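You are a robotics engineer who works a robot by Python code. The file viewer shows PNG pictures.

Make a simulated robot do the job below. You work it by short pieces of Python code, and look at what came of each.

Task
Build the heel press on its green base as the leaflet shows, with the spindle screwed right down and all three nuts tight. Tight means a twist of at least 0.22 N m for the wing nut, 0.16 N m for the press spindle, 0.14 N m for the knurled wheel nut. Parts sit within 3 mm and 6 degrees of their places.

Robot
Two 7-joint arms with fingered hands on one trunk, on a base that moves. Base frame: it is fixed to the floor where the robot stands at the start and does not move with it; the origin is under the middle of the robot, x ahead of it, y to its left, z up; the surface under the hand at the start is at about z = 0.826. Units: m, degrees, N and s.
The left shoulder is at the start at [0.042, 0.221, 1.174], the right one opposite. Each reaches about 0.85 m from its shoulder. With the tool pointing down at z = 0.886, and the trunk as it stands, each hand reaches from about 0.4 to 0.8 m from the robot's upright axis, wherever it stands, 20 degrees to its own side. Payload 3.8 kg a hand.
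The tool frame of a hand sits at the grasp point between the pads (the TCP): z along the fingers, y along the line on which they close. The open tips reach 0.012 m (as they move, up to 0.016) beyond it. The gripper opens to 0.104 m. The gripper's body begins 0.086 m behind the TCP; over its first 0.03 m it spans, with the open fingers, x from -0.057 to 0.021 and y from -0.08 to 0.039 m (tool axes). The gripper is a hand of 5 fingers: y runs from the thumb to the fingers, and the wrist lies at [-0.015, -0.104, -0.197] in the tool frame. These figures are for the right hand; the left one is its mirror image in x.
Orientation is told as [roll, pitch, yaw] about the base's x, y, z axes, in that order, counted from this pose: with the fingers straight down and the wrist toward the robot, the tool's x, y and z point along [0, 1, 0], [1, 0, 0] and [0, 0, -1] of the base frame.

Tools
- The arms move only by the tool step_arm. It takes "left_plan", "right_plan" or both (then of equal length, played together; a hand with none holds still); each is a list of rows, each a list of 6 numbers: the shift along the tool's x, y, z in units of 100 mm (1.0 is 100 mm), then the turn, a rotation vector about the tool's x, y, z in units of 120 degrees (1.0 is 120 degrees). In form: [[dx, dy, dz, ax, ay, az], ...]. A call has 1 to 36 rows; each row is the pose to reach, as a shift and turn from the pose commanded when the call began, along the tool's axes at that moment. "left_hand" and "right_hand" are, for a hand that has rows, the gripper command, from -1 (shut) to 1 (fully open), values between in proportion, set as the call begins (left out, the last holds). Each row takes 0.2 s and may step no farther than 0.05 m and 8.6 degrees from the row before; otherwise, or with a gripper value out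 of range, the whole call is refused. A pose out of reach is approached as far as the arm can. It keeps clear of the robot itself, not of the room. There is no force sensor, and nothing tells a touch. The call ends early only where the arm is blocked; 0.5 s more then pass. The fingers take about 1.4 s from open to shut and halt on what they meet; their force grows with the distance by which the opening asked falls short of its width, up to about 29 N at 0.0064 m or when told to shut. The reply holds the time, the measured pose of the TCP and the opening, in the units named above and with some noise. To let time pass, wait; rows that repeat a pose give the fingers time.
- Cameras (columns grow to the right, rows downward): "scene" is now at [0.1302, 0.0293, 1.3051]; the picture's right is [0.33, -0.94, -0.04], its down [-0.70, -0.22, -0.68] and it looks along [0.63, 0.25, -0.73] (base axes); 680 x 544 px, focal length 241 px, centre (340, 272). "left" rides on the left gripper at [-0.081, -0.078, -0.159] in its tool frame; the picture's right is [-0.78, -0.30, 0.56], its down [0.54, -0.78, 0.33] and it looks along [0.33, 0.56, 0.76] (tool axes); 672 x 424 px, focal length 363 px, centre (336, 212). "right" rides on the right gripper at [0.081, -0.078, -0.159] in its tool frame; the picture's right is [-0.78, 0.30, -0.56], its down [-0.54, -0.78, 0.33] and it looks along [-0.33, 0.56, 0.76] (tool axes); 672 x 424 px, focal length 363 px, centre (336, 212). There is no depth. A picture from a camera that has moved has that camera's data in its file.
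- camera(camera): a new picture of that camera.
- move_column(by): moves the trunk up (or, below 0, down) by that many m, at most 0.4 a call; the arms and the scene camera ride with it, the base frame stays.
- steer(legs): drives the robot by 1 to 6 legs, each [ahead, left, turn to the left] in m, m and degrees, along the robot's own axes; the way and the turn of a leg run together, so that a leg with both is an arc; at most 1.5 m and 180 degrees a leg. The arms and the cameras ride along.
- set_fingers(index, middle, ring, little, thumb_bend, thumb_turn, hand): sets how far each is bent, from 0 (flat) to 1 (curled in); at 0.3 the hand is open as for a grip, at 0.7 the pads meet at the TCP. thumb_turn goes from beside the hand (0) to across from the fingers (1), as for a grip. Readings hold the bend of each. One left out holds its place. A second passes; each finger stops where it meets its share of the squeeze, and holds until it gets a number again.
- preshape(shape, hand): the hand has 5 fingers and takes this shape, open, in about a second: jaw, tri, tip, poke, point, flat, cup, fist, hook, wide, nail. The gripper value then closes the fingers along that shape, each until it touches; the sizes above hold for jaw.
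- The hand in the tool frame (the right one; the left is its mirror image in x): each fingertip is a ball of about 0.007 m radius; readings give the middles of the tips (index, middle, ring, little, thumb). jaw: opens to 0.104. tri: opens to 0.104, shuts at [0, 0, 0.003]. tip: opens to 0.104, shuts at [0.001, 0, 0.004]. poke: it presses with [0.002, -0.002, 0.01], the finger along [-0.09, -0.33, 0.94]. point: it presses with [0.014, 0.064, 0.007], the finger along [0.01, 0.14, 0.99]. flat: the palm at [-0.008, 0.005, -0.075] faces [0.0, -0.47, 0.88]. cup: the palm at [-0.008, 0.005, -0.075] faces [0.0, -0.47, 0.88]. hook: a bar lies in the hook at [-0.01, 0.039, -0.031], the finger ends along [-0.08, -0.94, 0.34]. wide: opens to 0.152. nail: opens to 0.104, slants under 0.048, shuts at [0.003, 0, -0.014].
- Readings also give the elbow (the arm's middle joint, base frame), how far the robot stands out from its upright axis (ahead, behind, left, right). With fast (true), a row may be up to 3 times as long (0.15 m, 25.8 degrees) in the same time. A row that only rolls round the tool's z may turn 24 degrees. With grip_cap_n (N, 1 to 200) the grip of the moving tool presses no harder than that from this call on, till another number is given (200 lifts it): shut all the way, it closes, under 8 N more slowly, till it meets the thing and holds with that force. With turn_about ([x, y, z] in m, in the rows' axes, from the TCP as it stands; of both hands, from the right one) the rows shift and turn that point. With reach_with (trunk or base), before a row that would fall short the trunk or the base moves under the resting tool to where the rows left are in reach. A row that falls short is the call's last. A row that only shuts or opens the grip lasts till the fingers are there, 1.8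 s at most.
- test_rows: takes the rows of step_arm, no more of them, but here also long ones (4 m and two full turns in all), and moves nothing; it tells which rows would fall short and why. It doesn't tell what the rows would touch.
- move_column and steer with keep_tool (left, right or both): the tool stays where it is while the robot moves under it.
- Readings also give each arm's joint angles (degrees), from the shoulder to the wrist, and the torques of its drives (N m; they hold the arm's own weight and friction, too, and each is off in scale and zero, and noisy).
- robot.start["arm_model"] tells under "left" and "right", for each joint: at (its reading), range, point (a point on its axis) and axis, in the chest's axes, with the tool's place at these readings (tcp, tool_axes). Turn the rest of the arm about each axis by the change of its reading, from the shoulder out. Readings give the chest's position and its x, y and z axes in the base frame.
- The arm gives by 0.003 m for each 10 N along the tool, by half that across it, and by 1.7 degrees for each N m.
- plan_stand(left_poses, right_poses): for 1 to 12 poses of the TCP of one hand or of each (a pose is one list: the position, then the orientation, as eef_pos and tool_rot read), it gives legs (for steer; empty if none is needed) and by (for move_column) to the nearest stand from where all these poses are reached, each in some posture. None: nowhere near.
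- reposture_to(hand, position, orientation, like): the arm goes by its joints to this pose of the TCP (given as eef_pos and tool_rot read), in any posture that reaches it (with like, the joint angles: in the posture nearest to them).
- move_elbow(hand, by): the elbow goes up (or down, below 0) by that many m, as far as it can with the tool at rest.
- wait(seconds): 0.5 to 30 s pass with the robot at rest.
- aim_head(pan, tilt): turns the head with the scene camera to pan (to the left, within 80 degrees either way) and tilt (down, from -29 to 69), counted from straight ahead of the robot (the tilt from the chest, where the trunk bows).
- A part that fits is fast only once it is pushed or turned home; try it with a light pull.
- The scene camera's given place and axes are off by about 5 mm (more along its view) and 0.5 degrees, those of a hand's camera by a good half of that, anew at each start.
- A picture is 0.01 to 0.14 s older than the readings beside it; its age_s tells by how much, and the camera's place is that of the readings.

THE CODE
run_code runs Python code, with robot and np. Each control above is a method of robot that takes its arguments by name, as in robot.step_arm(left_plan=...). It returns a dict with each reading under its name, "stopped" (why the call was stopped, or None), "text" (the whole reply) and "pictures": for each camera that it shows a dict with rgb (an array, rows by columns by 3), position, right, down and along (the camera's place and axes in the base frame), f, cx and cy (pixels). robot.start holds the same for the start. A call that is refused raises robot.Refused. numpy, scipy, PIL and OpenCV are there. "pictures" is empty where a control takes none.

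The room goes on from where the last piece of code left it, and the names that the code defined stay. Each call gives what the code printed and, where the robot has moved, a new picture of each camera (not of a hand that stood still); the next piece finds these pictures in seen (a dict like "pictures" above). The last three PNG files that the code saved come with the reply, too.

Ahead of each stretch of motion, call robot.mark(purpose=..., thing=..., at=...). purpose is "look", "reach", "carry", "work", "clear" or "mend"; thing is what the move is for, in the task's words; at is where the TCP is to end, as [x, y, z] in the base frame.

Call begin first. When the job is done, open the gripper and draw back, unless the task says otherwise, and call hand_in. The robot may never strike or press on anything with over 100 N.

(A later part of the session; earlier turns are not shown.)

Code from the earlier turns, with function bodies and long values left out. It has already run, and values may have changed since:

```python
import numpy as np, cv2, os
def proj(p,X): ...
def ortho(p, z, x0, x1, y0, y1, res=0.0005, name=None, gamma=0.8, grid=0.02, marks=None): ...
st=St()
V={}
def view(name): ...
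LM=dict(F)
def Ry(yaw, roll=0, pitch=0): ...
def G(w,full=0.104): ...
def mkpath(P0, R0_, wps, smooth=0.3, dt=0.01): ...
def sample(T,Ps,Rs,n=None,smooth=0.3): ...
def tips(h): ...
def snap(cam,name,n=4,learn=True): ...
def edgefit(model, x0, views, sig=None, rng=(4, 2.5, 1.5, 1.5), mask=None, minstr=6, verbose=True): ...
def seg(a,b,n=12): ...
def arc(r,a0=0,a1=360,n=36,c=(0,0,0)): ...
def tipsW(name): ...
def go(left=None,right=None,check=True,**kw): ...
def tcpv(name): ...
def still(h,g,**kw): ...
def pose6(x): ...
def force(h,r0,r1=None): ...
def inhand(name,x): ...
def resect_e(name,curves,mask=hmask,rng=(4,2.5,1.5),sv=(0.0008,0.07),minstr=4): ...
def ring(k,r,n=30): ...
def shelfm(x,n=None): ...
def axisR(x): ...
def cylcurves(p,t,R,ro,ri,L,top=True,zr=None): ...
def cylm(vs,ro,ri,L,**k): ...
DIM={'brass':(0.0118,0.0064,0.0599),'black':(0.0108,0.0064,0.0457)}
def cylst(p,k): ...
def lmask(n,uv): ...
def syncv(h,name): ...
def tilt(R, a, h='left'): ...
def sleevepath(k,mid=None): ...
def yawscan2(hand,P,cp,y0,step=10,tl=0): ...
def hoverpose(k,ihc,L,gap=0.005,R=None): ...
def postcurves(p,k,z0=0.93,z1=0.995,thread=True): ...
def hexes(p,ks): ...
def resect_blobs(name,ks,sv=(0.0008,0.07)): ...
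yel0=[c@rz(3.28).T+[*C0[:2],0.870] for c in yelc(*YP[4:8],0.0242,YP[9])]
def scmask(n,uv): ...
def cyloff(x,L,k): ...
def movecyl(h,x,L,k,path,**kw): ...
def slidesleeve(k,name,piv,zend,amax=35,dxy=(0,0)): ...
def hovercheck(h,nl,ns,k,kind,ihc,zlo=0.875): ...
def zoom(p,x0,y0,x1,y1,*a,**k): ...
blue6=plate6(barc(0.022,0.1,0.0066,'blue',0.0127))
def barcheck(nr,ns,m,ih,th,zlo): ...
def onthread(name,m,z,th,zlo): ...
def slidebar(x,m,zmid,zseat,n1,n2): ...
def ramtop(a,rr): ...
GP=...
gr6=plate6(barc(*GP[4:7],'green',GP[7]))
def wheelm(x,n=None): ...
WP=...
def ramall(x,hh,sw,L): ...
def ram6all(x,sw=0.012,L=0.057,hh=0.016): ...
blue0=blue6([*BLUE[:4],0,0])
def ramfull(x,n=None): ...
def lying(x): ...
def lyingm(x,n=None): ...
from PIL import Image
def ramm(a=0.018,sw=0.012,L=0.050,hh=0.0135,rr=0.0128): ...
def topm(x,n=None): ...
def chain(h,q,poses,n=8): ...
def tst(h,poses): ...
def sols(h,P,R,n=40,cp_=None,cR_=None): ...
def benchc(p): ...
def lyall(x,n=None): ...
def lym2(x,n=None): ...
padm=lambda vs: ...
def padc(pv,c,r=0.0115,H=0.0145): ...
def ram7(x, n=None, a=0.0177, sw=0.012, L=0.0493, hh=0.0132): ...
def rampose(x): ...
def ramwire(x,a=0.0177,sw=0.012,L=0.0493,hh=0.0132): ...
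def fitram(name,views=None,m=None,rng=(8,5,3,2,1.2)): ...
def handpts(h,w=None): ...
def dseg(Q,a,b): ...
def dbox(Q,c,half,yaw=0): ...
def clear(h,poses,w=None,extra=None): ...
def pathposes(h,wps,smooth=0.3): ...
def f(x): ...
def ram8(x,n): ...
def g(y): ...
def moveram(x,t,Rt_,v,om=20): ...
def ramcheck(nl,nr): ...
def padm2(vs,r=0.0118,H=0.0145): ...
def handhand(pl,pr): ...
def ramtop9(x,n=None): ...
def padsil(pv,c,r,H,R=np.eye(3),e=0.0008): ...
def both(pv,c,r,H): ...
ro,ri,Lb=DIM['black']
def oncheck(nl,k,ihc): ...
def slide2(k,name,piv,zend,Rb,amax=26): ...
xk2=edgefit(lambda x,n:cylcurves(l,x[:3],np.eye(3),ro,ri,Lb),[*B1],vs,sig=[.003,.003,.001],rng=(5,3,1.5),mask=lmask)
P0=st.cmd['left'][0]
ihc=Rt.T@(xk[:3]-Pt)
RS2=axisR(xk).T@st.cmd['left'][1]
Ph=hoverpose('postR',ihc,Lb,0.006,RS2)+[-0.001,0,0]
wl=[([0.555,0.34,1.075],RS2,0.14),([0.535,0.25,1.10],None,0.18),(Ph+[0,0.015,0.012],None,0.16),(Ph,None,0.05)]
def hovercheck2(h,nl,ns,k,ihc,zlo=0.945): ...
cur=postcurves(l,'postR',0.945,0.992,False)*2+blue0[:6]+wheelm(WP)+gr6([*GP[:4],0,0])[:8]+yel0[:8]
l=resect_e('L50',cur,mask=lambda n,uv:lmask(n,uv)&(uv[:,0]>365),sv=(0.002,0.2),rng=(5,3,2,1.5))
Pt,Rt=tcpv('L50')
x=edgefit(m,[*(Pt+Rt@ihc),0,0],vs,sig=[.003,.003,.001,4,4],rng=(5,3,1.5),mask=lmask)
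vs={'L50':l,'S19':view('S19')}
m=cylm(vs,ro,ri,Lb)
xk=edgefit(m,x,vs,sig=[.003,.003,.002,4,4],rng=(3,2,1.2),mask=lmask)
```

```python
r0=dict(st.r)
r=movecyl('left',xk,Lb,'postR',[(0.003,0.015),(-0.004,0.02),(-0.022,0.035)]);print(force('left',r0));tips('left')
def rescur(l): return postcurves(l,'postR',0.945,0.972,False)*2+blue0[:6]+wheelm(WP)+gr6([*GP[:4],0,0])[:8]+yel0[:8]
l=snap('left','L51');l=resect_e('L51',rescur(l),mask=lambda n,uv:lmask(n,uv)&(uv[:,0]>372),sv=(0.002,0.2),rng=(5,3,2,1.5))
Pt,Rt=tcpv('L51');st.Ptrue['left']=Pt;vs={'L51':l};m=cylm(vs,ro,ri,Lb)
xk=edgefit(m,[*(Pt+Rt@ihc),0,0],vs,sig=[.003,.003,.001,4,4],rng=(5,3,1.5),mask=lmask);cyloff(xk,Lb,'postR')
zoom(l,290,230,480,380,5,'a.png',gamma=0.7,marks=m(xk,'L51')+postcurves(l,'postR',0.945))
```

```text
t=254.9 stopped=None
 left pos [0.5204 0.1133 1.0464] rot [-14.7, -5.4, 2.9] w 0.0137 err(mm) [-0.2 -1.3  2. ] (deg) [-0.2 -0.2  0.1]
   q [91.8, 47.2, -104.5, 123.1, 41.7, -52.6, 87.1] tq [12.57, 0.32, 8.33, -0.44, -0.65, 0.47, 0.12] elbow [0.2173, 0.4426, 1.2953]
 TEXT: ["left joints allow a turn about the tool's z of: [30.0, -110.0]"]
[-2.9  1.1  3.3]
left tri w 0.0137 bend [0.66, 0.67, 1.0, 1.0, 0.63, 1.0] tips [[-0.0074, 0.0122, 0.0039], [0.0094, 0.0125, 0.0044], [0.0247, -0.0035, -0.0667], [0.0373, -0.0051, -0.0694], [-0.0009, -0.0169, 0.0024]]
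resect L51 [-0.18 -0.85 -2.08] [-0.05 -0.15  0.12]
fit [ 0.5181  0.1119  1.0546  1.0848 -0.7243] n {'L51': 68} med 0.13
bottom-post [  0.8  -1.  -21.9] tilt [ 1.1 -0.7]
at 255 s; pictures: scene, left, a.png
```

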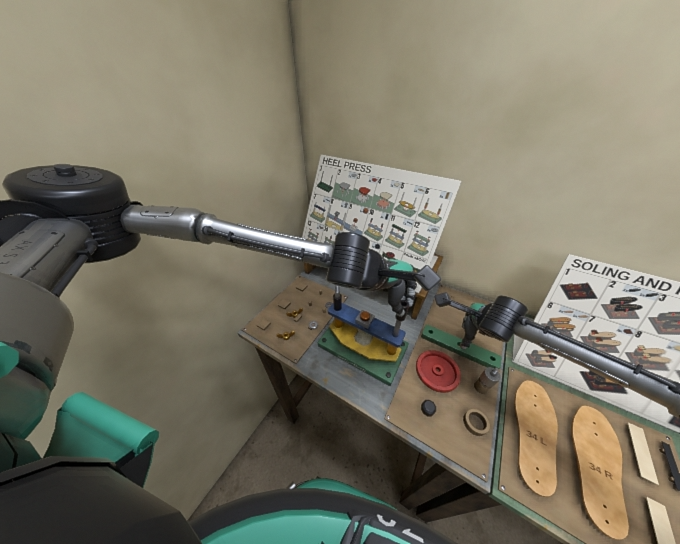

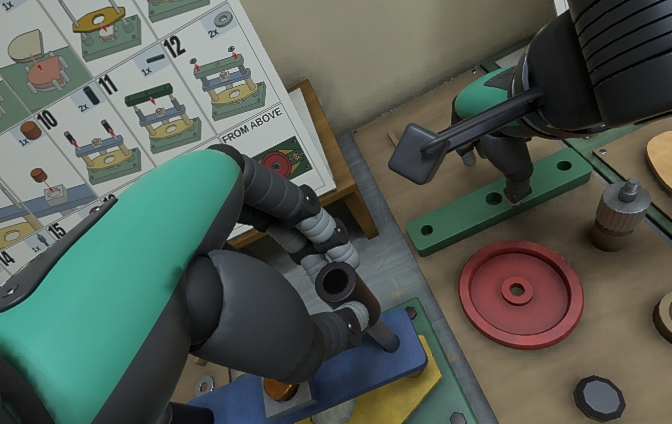

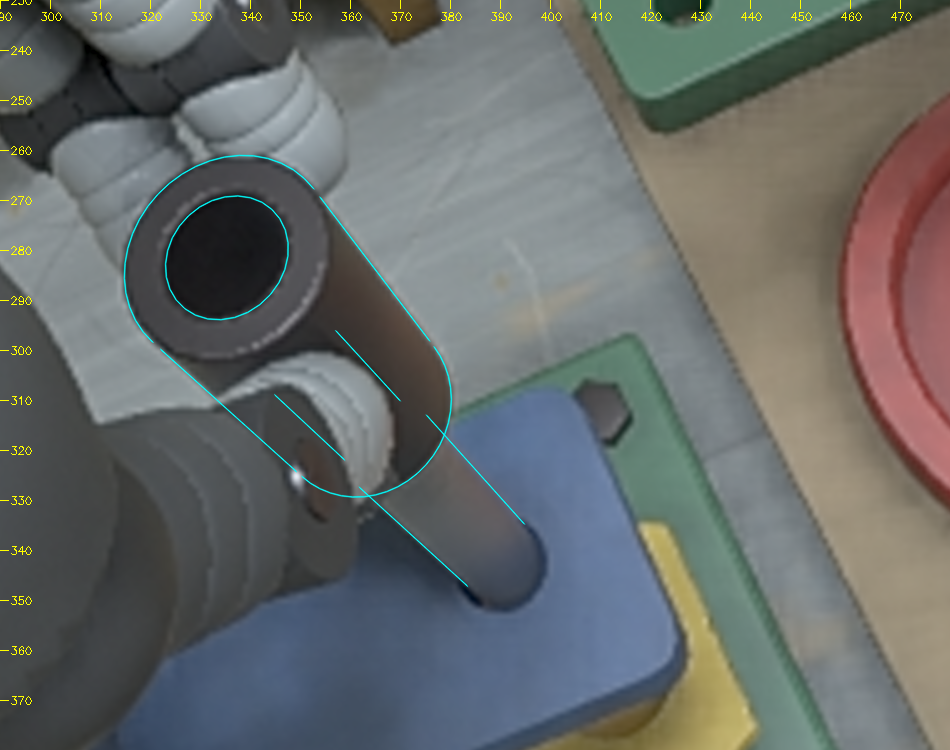

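```python
piv=Rt.T@(xk[:3]+axisR(xk)@[0,0,-0.011]-Pt);print(piv)
Rb=st.cmd['left'][1]
ws=slide2('postR','L51',piv,0.9863-0.011+0.0003,Rb,amax=10);clear('left',pathposes('left',ws));print([np.round(w[0]-st.cmd['left'][0],4) for w in ws])
r=go(left=ws);print(force('left',r0));tips('left')
l=snap('left','L52');l=resect_e('L52',rescur(l)[4:],mask=lambda n,uv:lmask(n,uv)&(uv[:,0]>372),sv=(0.002,0.2),rng=(5,3,2,1.5))
vs={'L52':l};m=cylm(vs,ro,ri,Lb)
x=edgefit(m,[*LM['postR'][:2],0.9863,0,0],vs,sig=[.001,.001,.003,1,1],rng=(5,3,1.5),mask=lmask)
zoom(l,260,200,480,390,5,'a.png',gamma=0.7,marks=m(x,'L52')+blue0)
```

```text
[-0.00035657 -0.00281987  0.00320055]
left clear mm (row,pt) {'postL': (58, 10, 19), 'postR': (-1, 2, 20), 'blue': (22, 10, 6), 'shelf': (132, 10, 16), 'leaflet': (128, 10, 6)}
[array([-0.0004,  0.0013, -0.0116]), array([-0.0004,  0.0013, -0.0276]), array([-0.0004,  0.0016, -0.0488]), array([-0.0004,  0.0018, -0.0643]), array([-0.0004,  0.0018, -0.0683])]
t=257.3 stopped=None
 left pos [0.5195 0.117  0.9792] rot [-24.5, -5.2, 2.6] w 0.0138 err(mm) [-0.7  0.6  3.1] (deg) [ 0.   0.  -0.1]
   q [80.4, 50.2, -106.0, 117.4, 29.9, -36.6, 92.7] tq [10.82, 1.49, 6.7, 0.03, -0.32, -0.35, -0.01] elbow [0.1994, 0.4495, 1.2525]
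 TEXT: ["left joints allow a turn about the tool's z of: [350.0, -130.0]"]
[ 2.2 -2.1  3.6]
left tri w 0.0138 bend [0.66, 0.67, 1.0, 1.0, 0.63, 1.0] tips [[-0.0107, 0.0118, 0.0035], [0.0091, 0.0115, 0.0038], [0.0247, -0.0035, -0.0667], [0.0373, -0.0051, -0.0694], [-0.0009, -0.0169, 0.0024]]
resect L52 [-1.79 -1.42  0.06] [ 0.07  0.33 -0.05]
fit [ 0.5198  0.1156  0.9832 -1.4618 -0.8061] n {'L52': 69} med 0.15
at 257 s; pictures: scene, left, a.png
```

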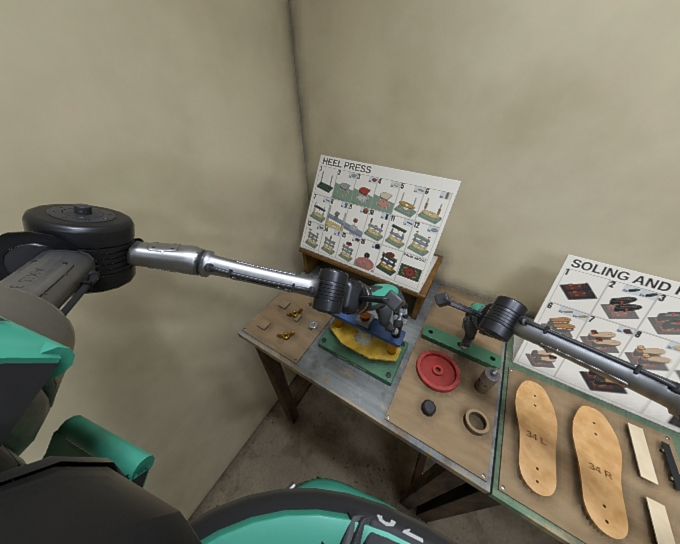

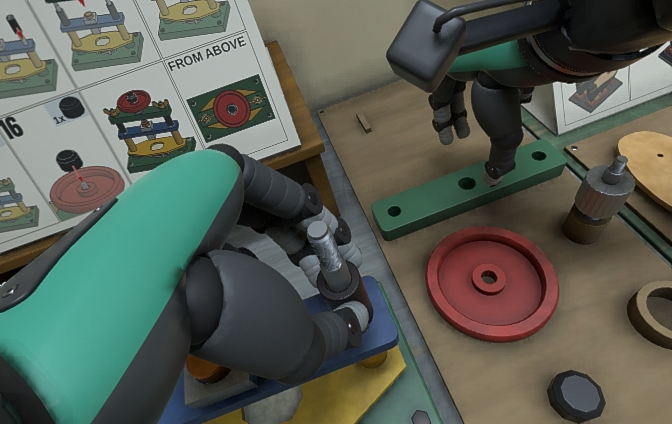

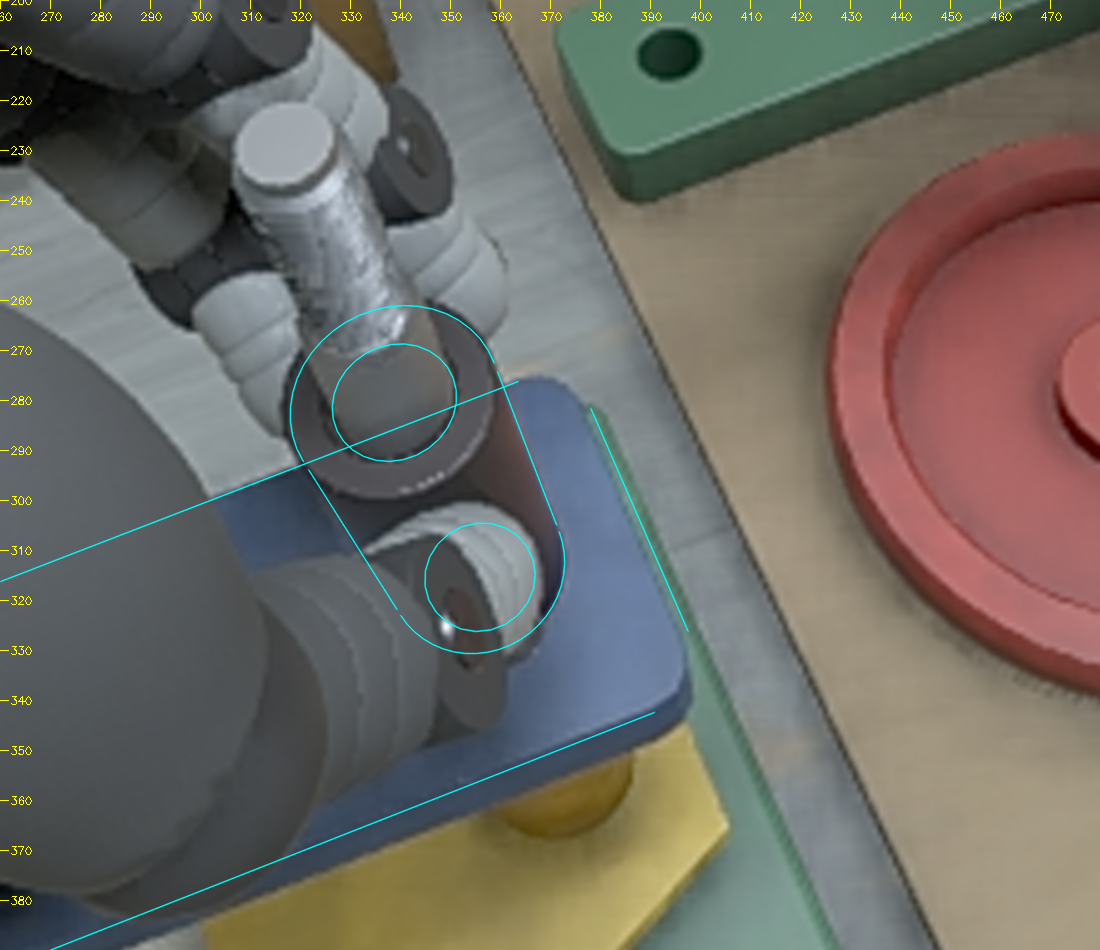

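```python
robot.mark(purpose='clear',thing='black sleeve',at=[0.51,0.15,1.06])
r=still('left',G(0.040),quiet=True);tips('left')
p=snap('right','R39');print(len(gr6([*GP[:4],0,0])),GP)
xg=edgefit(gr6,[*GP[:4],0,0],{'R39':p},sig=[.004,.004,.0015,1.5,.3,.3],mask=lmask,rng=(6,4,2,1.2));print(inhand('R39',xg)[0],np.round(tcpv('R39')[0]-st.cmd['right'][0],4))
zoom(p,100,160,420,380,3.5,'a.png',gamma=0.7,marks=gr6(xg))
a=ortho(view('L43'),0.835,0.46,0.51,0.32,0.375,res=0.0001,gamma=0.7,grid=0.01,marks=[ring('washer1',0.013)]);b=ortho(view('R35'),0.835,0.46,0.51,0.32,0.375,res=0.0001,gamma=0.7,grid=0.01);c=ortho(view('L34'),0.835,0.46,0.51,0.32,0.375,res=0.0001,gamma=0.7,grid=0.01)
Image.fromarray(np.hstack([a,b,c])).save('b.png')
```

```text
left tri w 0.0401 bend [0.55, 0.55, 0.95, 0.97, 0.55, 1.0] tips [[-0.0095, 0.027, 0.0041], [0.0083, 0.0271, 0.0036], [0.0251, -0.0069, -0.0565], [0.035, -0.0073, -0.0612], [0.0003, -0.0277, 0.0026]]
7 [ 0.65503225 -0.02932441  0.8463019   3.45160649  0.01981228  0.10086024
  0.00644336  0.00826625]
fit [ 0.654  -0.0299  0.8444  3.1558 -0.7105 -0.5973] n {'R39': 122} med 0.20
[0.00037819 0.00038719 0.04669826] [-0.0012 -0.001   0.0011]
at 259 s; pictures: scene, left, a.png, b.png
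```

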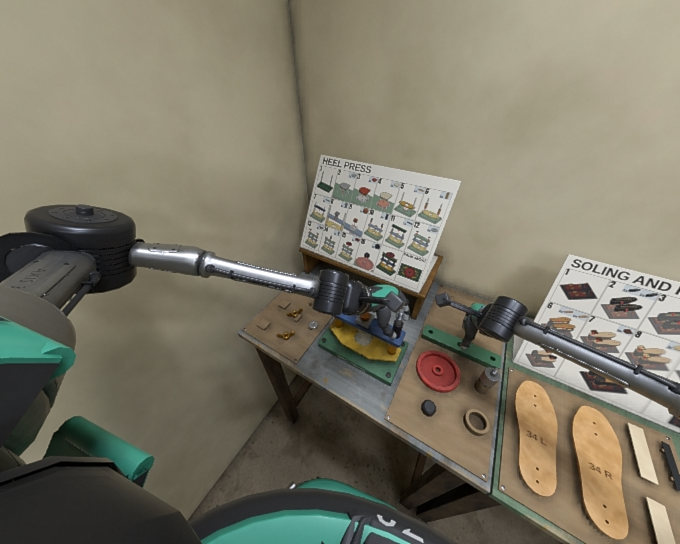

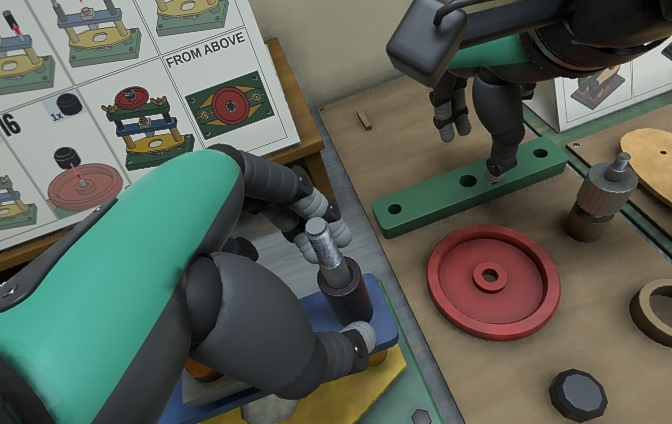

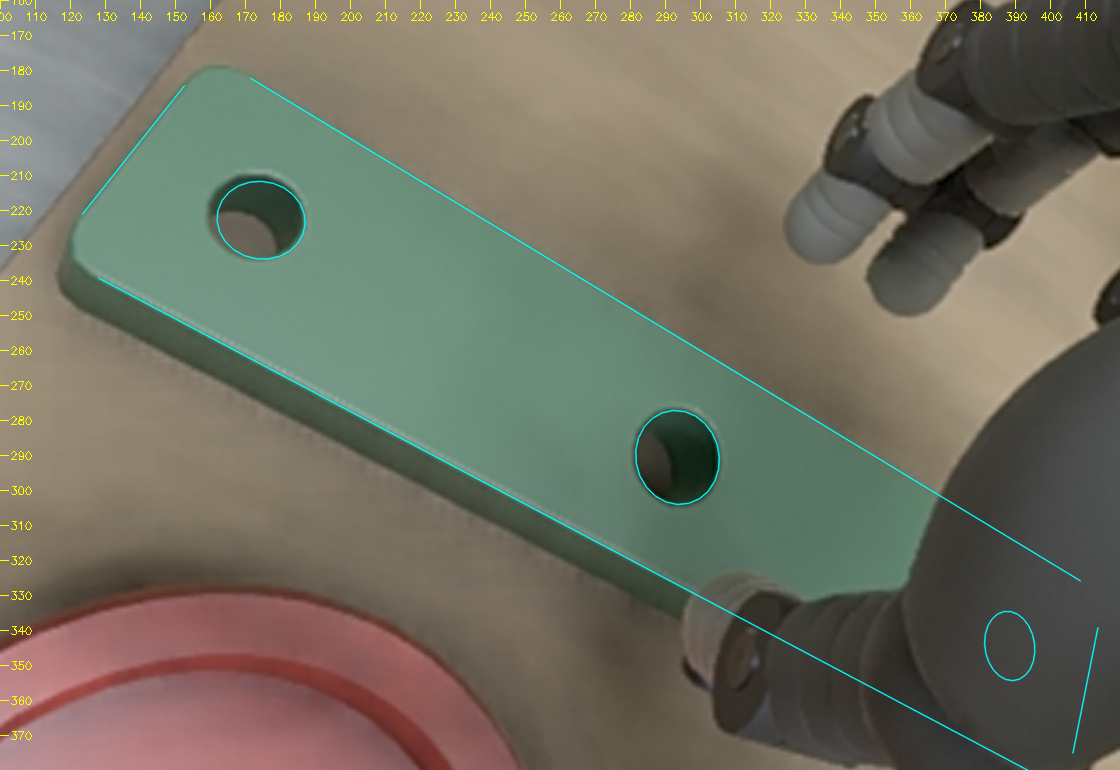

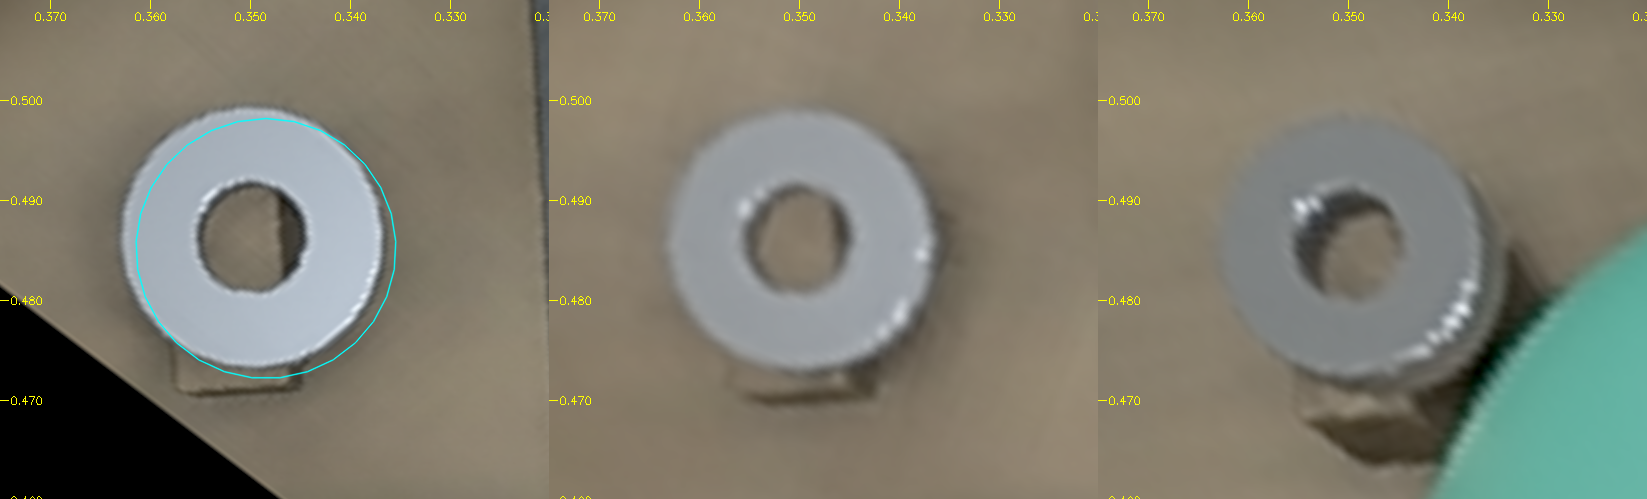

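```python
P0,Rl0=st.cmd['left'];RW=Ry(-55);PW=np.array([0.468,0.405,1.02])
wl=[(P0+[-0.001,0.028,0.018],None,0.07),([0.505,0.175,1.065],tilt(Ry(0),12),0.15),([0.47,0.30,1.08],Ry(-25),0.18),(PW,RW,0.15)]
eR=st.cmd['right'][0]-tcpv('R39')[0]
PG=np.array([xg[0]+0.0005,xg[1],xg[2]-0.0045])+eR;print(PG)
wr=[(PG+[0,0,0.015],Ry(3.3),0.05),(PG,None,0.03)]
pl=pathposes('left',wl);pr=sample(*mkpath(*st.cmd['right'],wr),n=len(pl));clear('left',pl);handhand(pl,pr)
robot.mark(purpose='reach',thing='green bar',at=[float(v) for v in PG])
r0=dict(st.r)
r=go(left=wl,right=wr,gl=G(0.038));print(force('right',r0))
p=snap('right','R40')
xg2=edgefit(gr6,xg,{'R40':p},sig=[.003,.003,.0015,1.5,.3,.3],mask=lmask,rng=(5,3,2,1.2));print(inhand('R40',xg2)[0])
Ro,t=pose6(xg2);low=[[seg([-0.0198,0.02,-th],[-0.0198,0.09,-th])@Ro.T+t] for th in (0.016,0.018,0.020)]
zoom(p,100,130,420,380,3.5,'a.png',gamma=0.7,marks=gr6(xg2)+[c[0][:3] for c in low])
```

```text
[ 0.65570445 -0.02892586  0.83880055]
left clear mm (row,pt) {'postL': (29, 8, 6), 'postR': (10, 0, 20), 'blue': (24, 0, 20), 'shelf': (123, 0, 7), 'leaflet': (116, 0, 6)}
hand-hand [ 49.  55.  61.  65.  75.  94. 123. 155. 188. 217. 236. 254. 273. 291.
 298.]
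t=262.4 stopped=None
 left pos [0.4652 0.4061 1.0208] rot [-0.2, -0.1, -54.9] w 0.0390 err(mm) [-2.8  1.1  0.8] (deg) [-0.2  0.1  0.1]
   q [93.4, 72.5, -106.2, 90.2, 125.5, -56.5, -66.6] tq [11.5, -0.52, 8.52, -0.45, 0.66, 0.2, 0.07] elbow [0.0974, 0.4855, 1.2987]
 right pos [ 0.6552 -0.0283  0.8383] rot [0.1, 0.3, 3.3] w 0.0487 err(mm) [-0.5  0.6 -0.5] (deg) [ 0.1  0.3 -0. ]
   q [57.2, 36.1, -87.9, 84.2, 24.4, -58.6, 81.5] tq [21.46, 1.17, 10.0, 2.56, -0.54, 0.31, 0.21] elbow [0.4099, -0.32, 1.1596]
 TEXT: ["left joints allow a turn about the tool's z of: [130.0, -200.0]", "right joints allow a turn about the tool's z of: [90.0, -40.0]"]
[-1.5 -0.   2.4]
fit [ 0.6539 -0.0295  0.8452  3.1233 -0.4214 -0.8461] n {'R40': 107} med 0.17
[ 0.00017618 -0.00142357 -0.00661673]
at 262 s; pictures: scene, right, left, a.png
```

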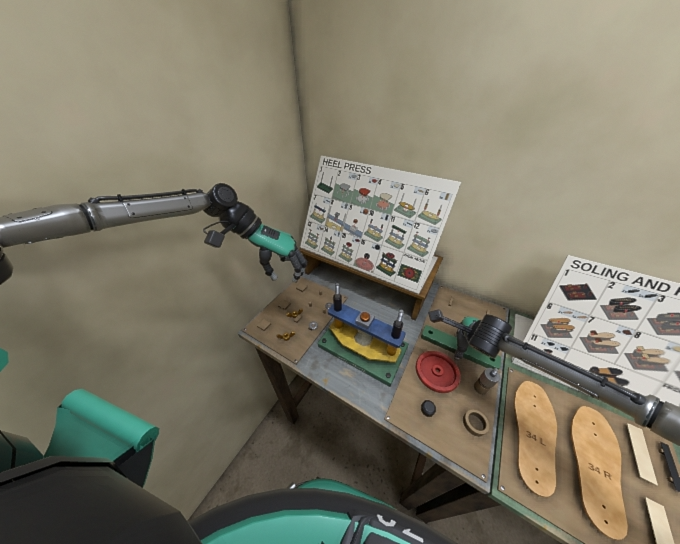

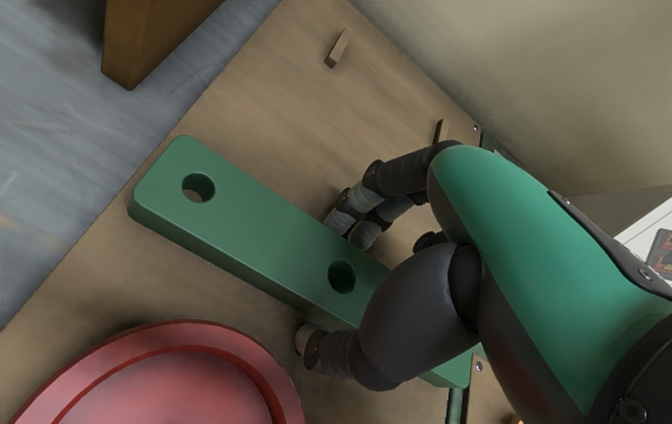

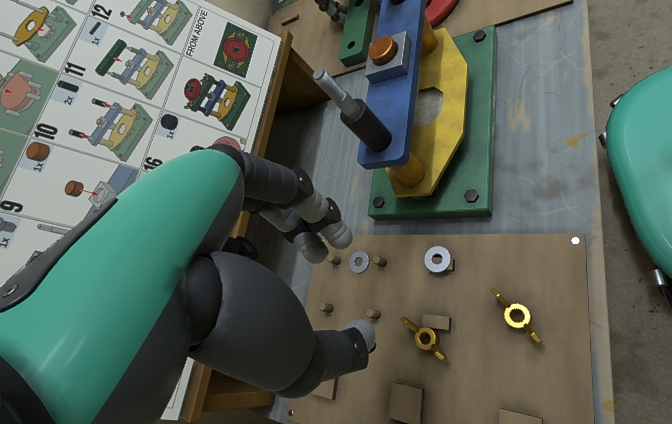

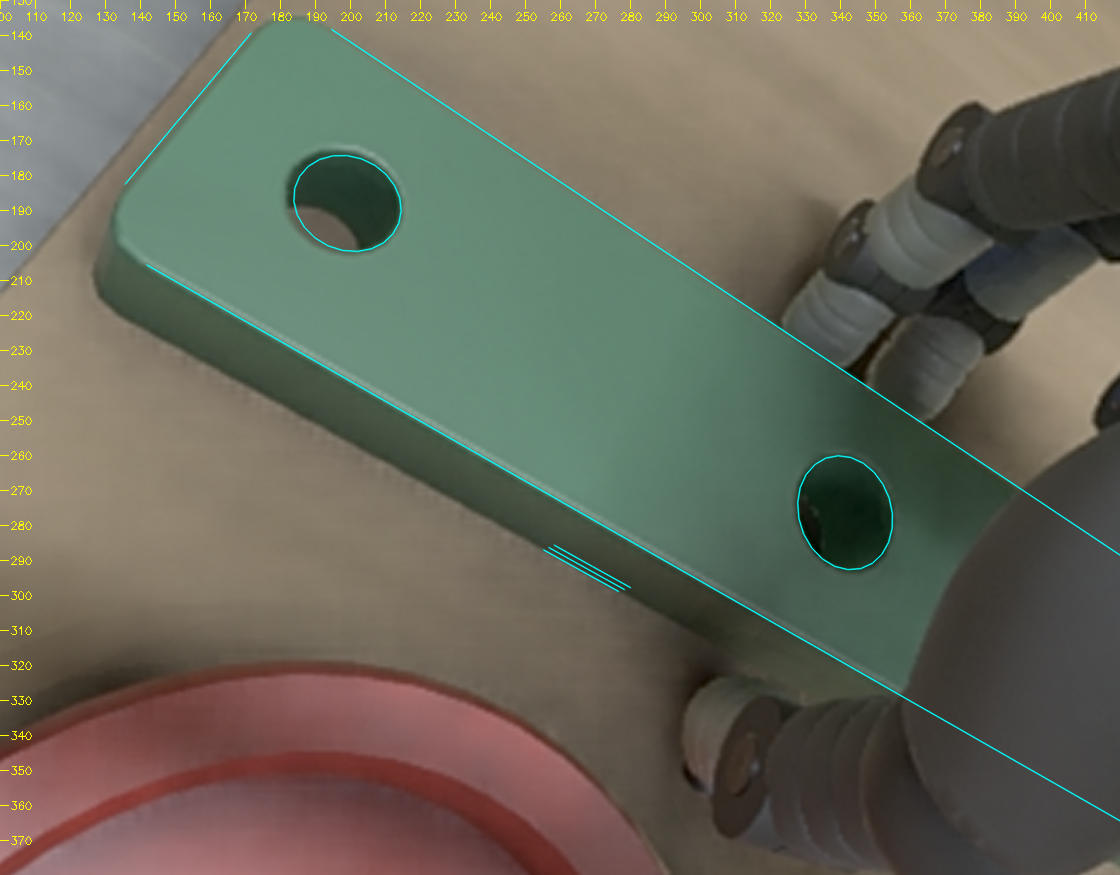

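```python
r=still('right',-1,grip_cap_n=26);tips('right')
robot.mark(purpose='carry',thing='green bar',at=[0.5133,0.1936,1.0])
r0=dict(st.r)
r=go(right=[(st.cmd['right'][0]+[0,0,0.008],None,0.025),(st.cmd['right'][0]+[0,0,0.045],None,0.06)]);tips('right');print(force('right',r0))
p=snap('right','R41');Pt,Rt=tcpv('R41');ih=inhand('R40',xg2)
xg3=edgefit(gr6,[*(Pt+Rt@ih[0]),3.3,0,0],{'R41':p},sig=[.003,.003,.003,2,2,3],mask=lmask,rng=(6,4,2,1.2));ih=inhand('R41',xg3);print(ih[0])
zoom(p,100,130,420,380,3.5,'a.png',gamma=0.7,marks=gr6(xg3))
```

```text
t=263.5 stopped=None
 right pos [ 0.6555 -0.0284  0.8379] rot [0.1, 0.3, 3.3] w 0.0354 err(mm) [-0.2  0.5 -0.9] (deg) [ 0.1  0.3 -0. ]
   q [57.2, 36.0, -87.9, 84.2, 24.4, -58.5, 81.5] tq [21.66, 1.38, 9.87, 4.07, -0.66, 0.42, 0.21] elbow [0.4099, -0.32, 1.1596]
 TEXT: ["right joints allow a turn about the tool's z of: [90.0, -40.0]"]
right tri w 0.0354 bend [0.57, 0.58, 0.97, 0.98, 0.55, 1.0] tips [[0.0088, 0.0234, 0.0042], [-0.0083, 0.0245, 0.0022], [-0.025, -0.0066, -0.0582], [-0.0359, -0.0079, -0.064], [0.0001, -0.0259, 0.0018]]
t=265.4 stopped=None
 right pos [ 0.6564 -0.0294  0.8827] rot [0.1, 0.3, 3.3] w 0.0292 err(mm) [ 0.7 -0.5 -1.1] (deg) [ 0.1  0.3 -0. ]
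   q [61.1, 39.4, -86.7, 91.2, 28.2, -63.6, 79.7] tq [29.62, 0.87, 16.0, 4.32, -1.54, 0.92, 0.24] elbow [0.4173, -0.3353, 1.1766]
 TEXT: ["right joints allow a turn about the tool's z of: [100.0, -50.0]"]
right tri w 0.0292 bend [0.57, 0.58, 1.0, 1.0, 0.56, 1.0] tips [[0.0091, 0.0226, 0.0043], [-0.0093, 0.0231, 0.0043], [-0.0252, -0.0055, -0.0651], [-0.037, -0.0046, -0.0704], [0.0002, -0.0265, 0.0038]]
[ -0.5   0.1 -13.1]
fit [ 0.6548 -0.0296  0.8887  3.2591 -1.3221 -1.2912] n {'R41': 99} med 0.19
[ 0.00042702 -0.00181161 -0.00548843]
at 265 s; pictures: scene, right, a.png
```

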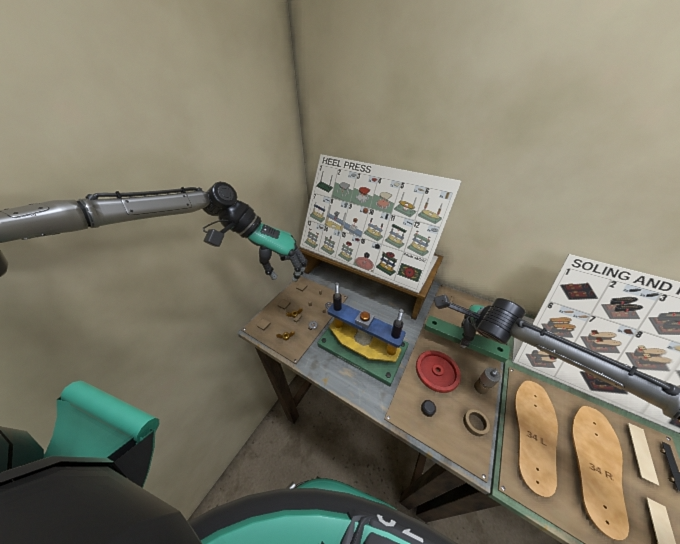

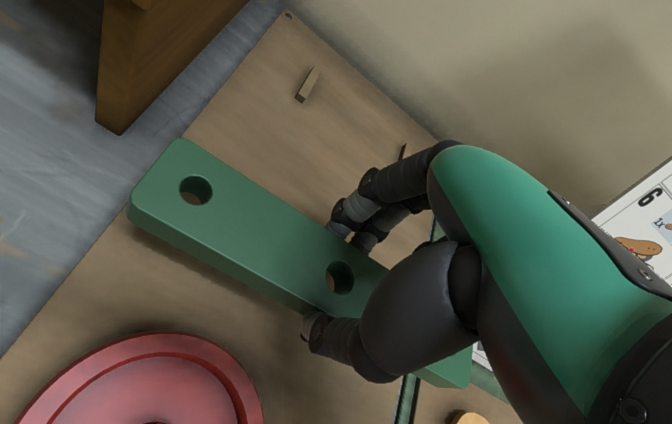

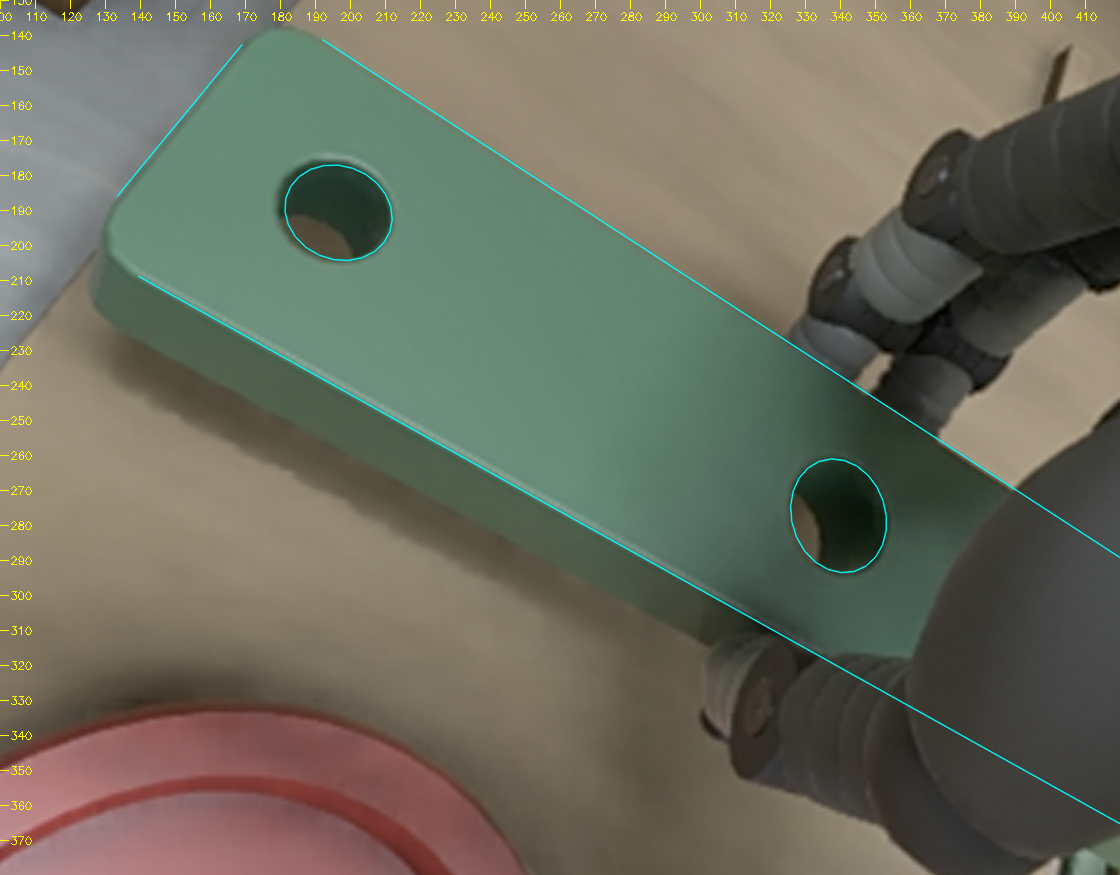

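```python
for t,c,r in st.log:
    if 150<t<171: print(t,{h:(np.round(c[h][0],4).tolist(),r.get(h+'_width'),r.get(h+'_joint torques')) for h in c})
for n in ['R15','R16','R17','R18','R19','R20','R21']:
    if n in V:
        pv=view(n);Pt_,Rt_=tcpv(n)
        try:
            x=edgefit(blue6,[*(Pt_+Rt_@[0,-0.002,-0.002]),3.3,0,0],{n:pv},sig=[.003,.003,.004,2,2,3],mask=lmask,rng=(6,4,2,1.2),verbose=False);print(n,np.round(Pt_,4),np.round(inhand(n,x)[0]*1000,1),np.round(x[3:],1))
        except Exception as e: print(n,e)
```

```text
151.8 {'left': ([0.455, 0.43, 0.97], 0.0424, [7.74, 10.15, 7.97, -2.1, -0.21, 0.57, 0.06]), 'right': ([0.7262, -0.0246, 0.862], 0.0548, [23.63, -0.08, 11.23, -0.35, -0.62, 0.03, 0.23])}
156.7 {'right': ([0.7273, -0.0265, 0.8384], 0.0547, [23.39, 0.55, 10.28, 0.36, -0.38, 0.02, 0.19])}
158.4 {'right': ([0.7273, -0.0265, 0.8384], 0.0376, [22.7, 0.54, 9.22, -0.66, -0.66, 0.2, 0.15])}
159.7 {'right': ([0.7273, -0.0265, 0.8634], 0.0374, [26.09, 0.08, 12.32, -0.62, -0.85, -0.09, 0.2])}
163.6 {'right': ([0.516, 0.1941, 1.0484], 0.0369, [21.62, 1.65, 11.13, -3.22, -1.13, 0.25, 0.23])}
165.9 {'right': ([0.5149, 0.1919, 1.0194], 0.0363, [22.63, 1.24, 12.04, -2.8, -0.77, 0.35, 0.14])}
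168.2 {'right': ([0.515, 0.1924, 0.9909], 0.0353, [22.43, 1.28, 11.56, -2.1, -1.07, 0.61, 0.2])}
170.3 {'right': ([0.515, 0.1924, 0.9428], 0.0355, [22.38, 1.32, 11.22, -2.18, -1.04, 0.44, 0.23])}
R15 [ 0.6917 -0.0256  0.9477] [-0.6 -5.9 -6.4] [ 3.8 -1.   0.9]
R16 [ 0.7277 -0.0252  0.864 ] [ -0.5  -5.4 -10.7] [ 2.1 -3.6  1.4]
R17 [ 0.7269 -0.0263  0.8627] [-0.4 -2.8  0.6] [ 3.7 -0.7 -0.3]
R18 [0.5173 0.1962 1.0495] [-0.3 -2.7  0.9] [ 3.1 -0.   0.1]
R19 [0.5158 0.1935 1.0194] [-0.4 -2.7  0.9] [ 4.  -0.4 -0.2]
R20 [0.5152 0.1944 0.9909] [-0.4 -2.6  1.6] [ 3.1  0.4 -0.3]
R21 [0.516  0.1947 0.9443] [ 0.2 -2.9  0.7] [2.7 0.4 0.7]
at 265 s; pictures: none, as the robot has not moved
```

```python
ih0=ih
r=go(right=[([0.645,-0.03,0.95],None,0.08),([0.60,-0.02,1.03],None,0.1)],gr=-1,grip_cap_n=200,smooth=0.5);tips('right')
p=snap('right','R42');Pt,Rt=tcpv('R42')
xg3=edgefit(gr6,[*(Pt+Rt@ih[0]),3.3,-1,-1],{'R42':p},sig=[.003,.003,.003,2,2,3],mask=lmask,rng=(6,4,2,1.2));ih=inhand('R42',xg3);print(ih0[0],ih[0])
zoom(p,100,130,420,380,3.5,'a.png',gamma=0.7,marks=gr6(xg3))
```

```text
t=268.2 stopped=None
 right pos [ 0.6006 -0.02    1.0314] rot [0.1, 0.3, 3.3] w 0.0283 err(mm) [0.6 0.  1.4] (deg) [ 0.1  0.3 -0. ]
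   q [71.0, 46.4, -80.0, 114.9, 39.2, -84.4, 80.0] tq [27.38, 0.69, 16.01, 2.89, -1.74, 0.73, 0.21] elbow [0.4217, -0.3613, 1.2285]
 TEXT: ["right joints allow a turn about the tool's z of: [110.0, -220.0]"]
right tri w 0.0283 bend [0.57, 0.57, 1.0, 1.0, 0.56, 1.0] tips [[0.0101, 0.0231, 0.0037], [-0.0075, 0.0244, 0.0042], [-0.0253, -0.0033, -0.0654], [-0.037, -0.0046, -0.0704], [0.0, -0.0248, 0.0037]]
fit [ 0.5982 -0.0203  1.0359  3.799  -1.8089 -1.3649] n {'R42': 100} med 0.25
[ 0.00042702 -0.00181161 -0.00548843] [ 0.00076903 -0.00171634 -0.00532558]
at 268 s; pictures: scene, right, a.png
```

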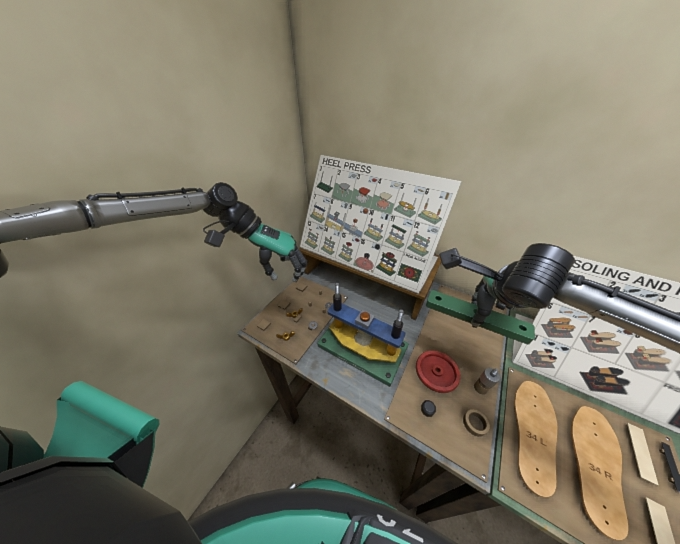

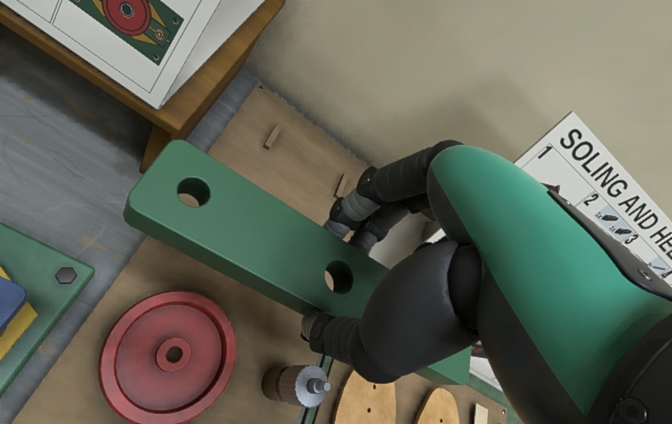

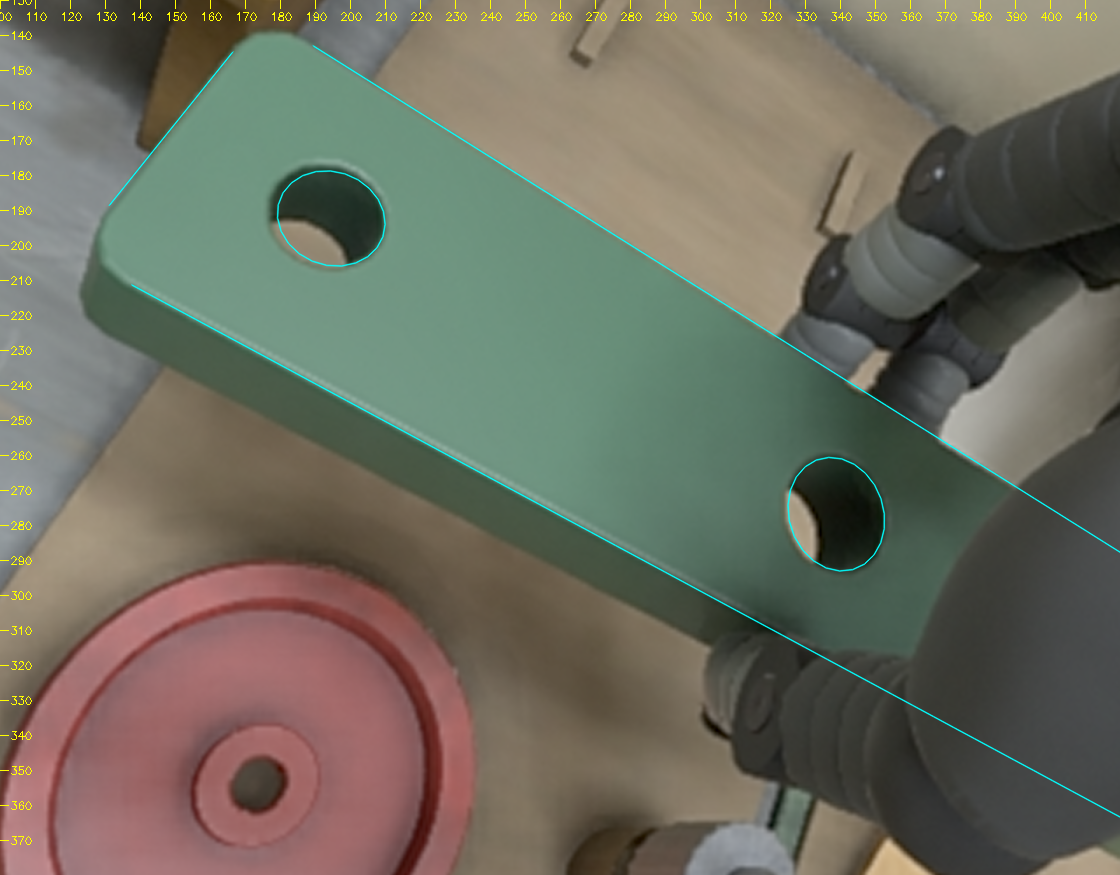

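```python
def grm(hw,hl,r1,r2,sp=0.08):
    cs=[seg([hw,-hl+.007,-.0005],[hw,hl-.007,-.0005],40),seg([-hw,-hl+.007,-.0005],[-hw,hl-.007,-.0005],40),seg([-hw+.006,hl,-.0005],[hw-.006,hl,-.0005],10),seg([-hw+.006,-hl,-.0005],[hw-.006,-hl,-.0005],10),
        arc(r1,c=(0,sp,0),n=30),arc(r1,c=(0,-sp,0),n=30),arc(r2,n=30),seg([-hw,-hl+.007,-.0195],[-hw,hl-.007,-.0195],30)]
    def m(x,n=None):
        Ro,t=pose6(x);return [c@Ro.T+t for c in cs]
    return m
for n,x0 in [('R40',xg2),('R41',None),('R42',xg3)]:
    if x0 is None: x0=[*(tcpv(n)[0]+tcpv(n)[1]@ih0[0]),3.3,-1,-1]
    x=edgefit(lambda x,n:grm(*x[6:10])(x),[*x0,0.02,0.1,0.0071,0.0083],{n:view(n)},sig=[.002,.002,.001,1,1,1,.0003,.001,.0004,.0004],mask=lmask,rng=(2.5,1.5,1.0))
gr7=grm(*x[6:10]);xg3=x[:6];ih=inhand('R42',xg3);print(ih[0])
zoom(p,100,130,420,380,3.5,'a.png',gamma=0.7,marks=gr7(xg3))
```

```text
fit [ 0.6536 -0.029   0.846   3.3065 -0.1676 -0.263   0.0198  0.0995  0.0069
  0.0085] n {'R40': 129} med 0.24
fit [ 0.6544 -0.0292  0.8898  3.5671 -0.7223 -0.5378  0.0197  0.0993  0.0069
  0.0086] n {'R41': 111} med 0.25
fit [ 0.598  -0.0198  1.0367  4.117  -1.1208 -0.067   0.0198  0.1001  0.0069
  0.0086] n {'R42': 122} med 0.21
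[ 0.0013103  -0.00195134 -0.00613094]
at 268 s; pictures: a.png
```

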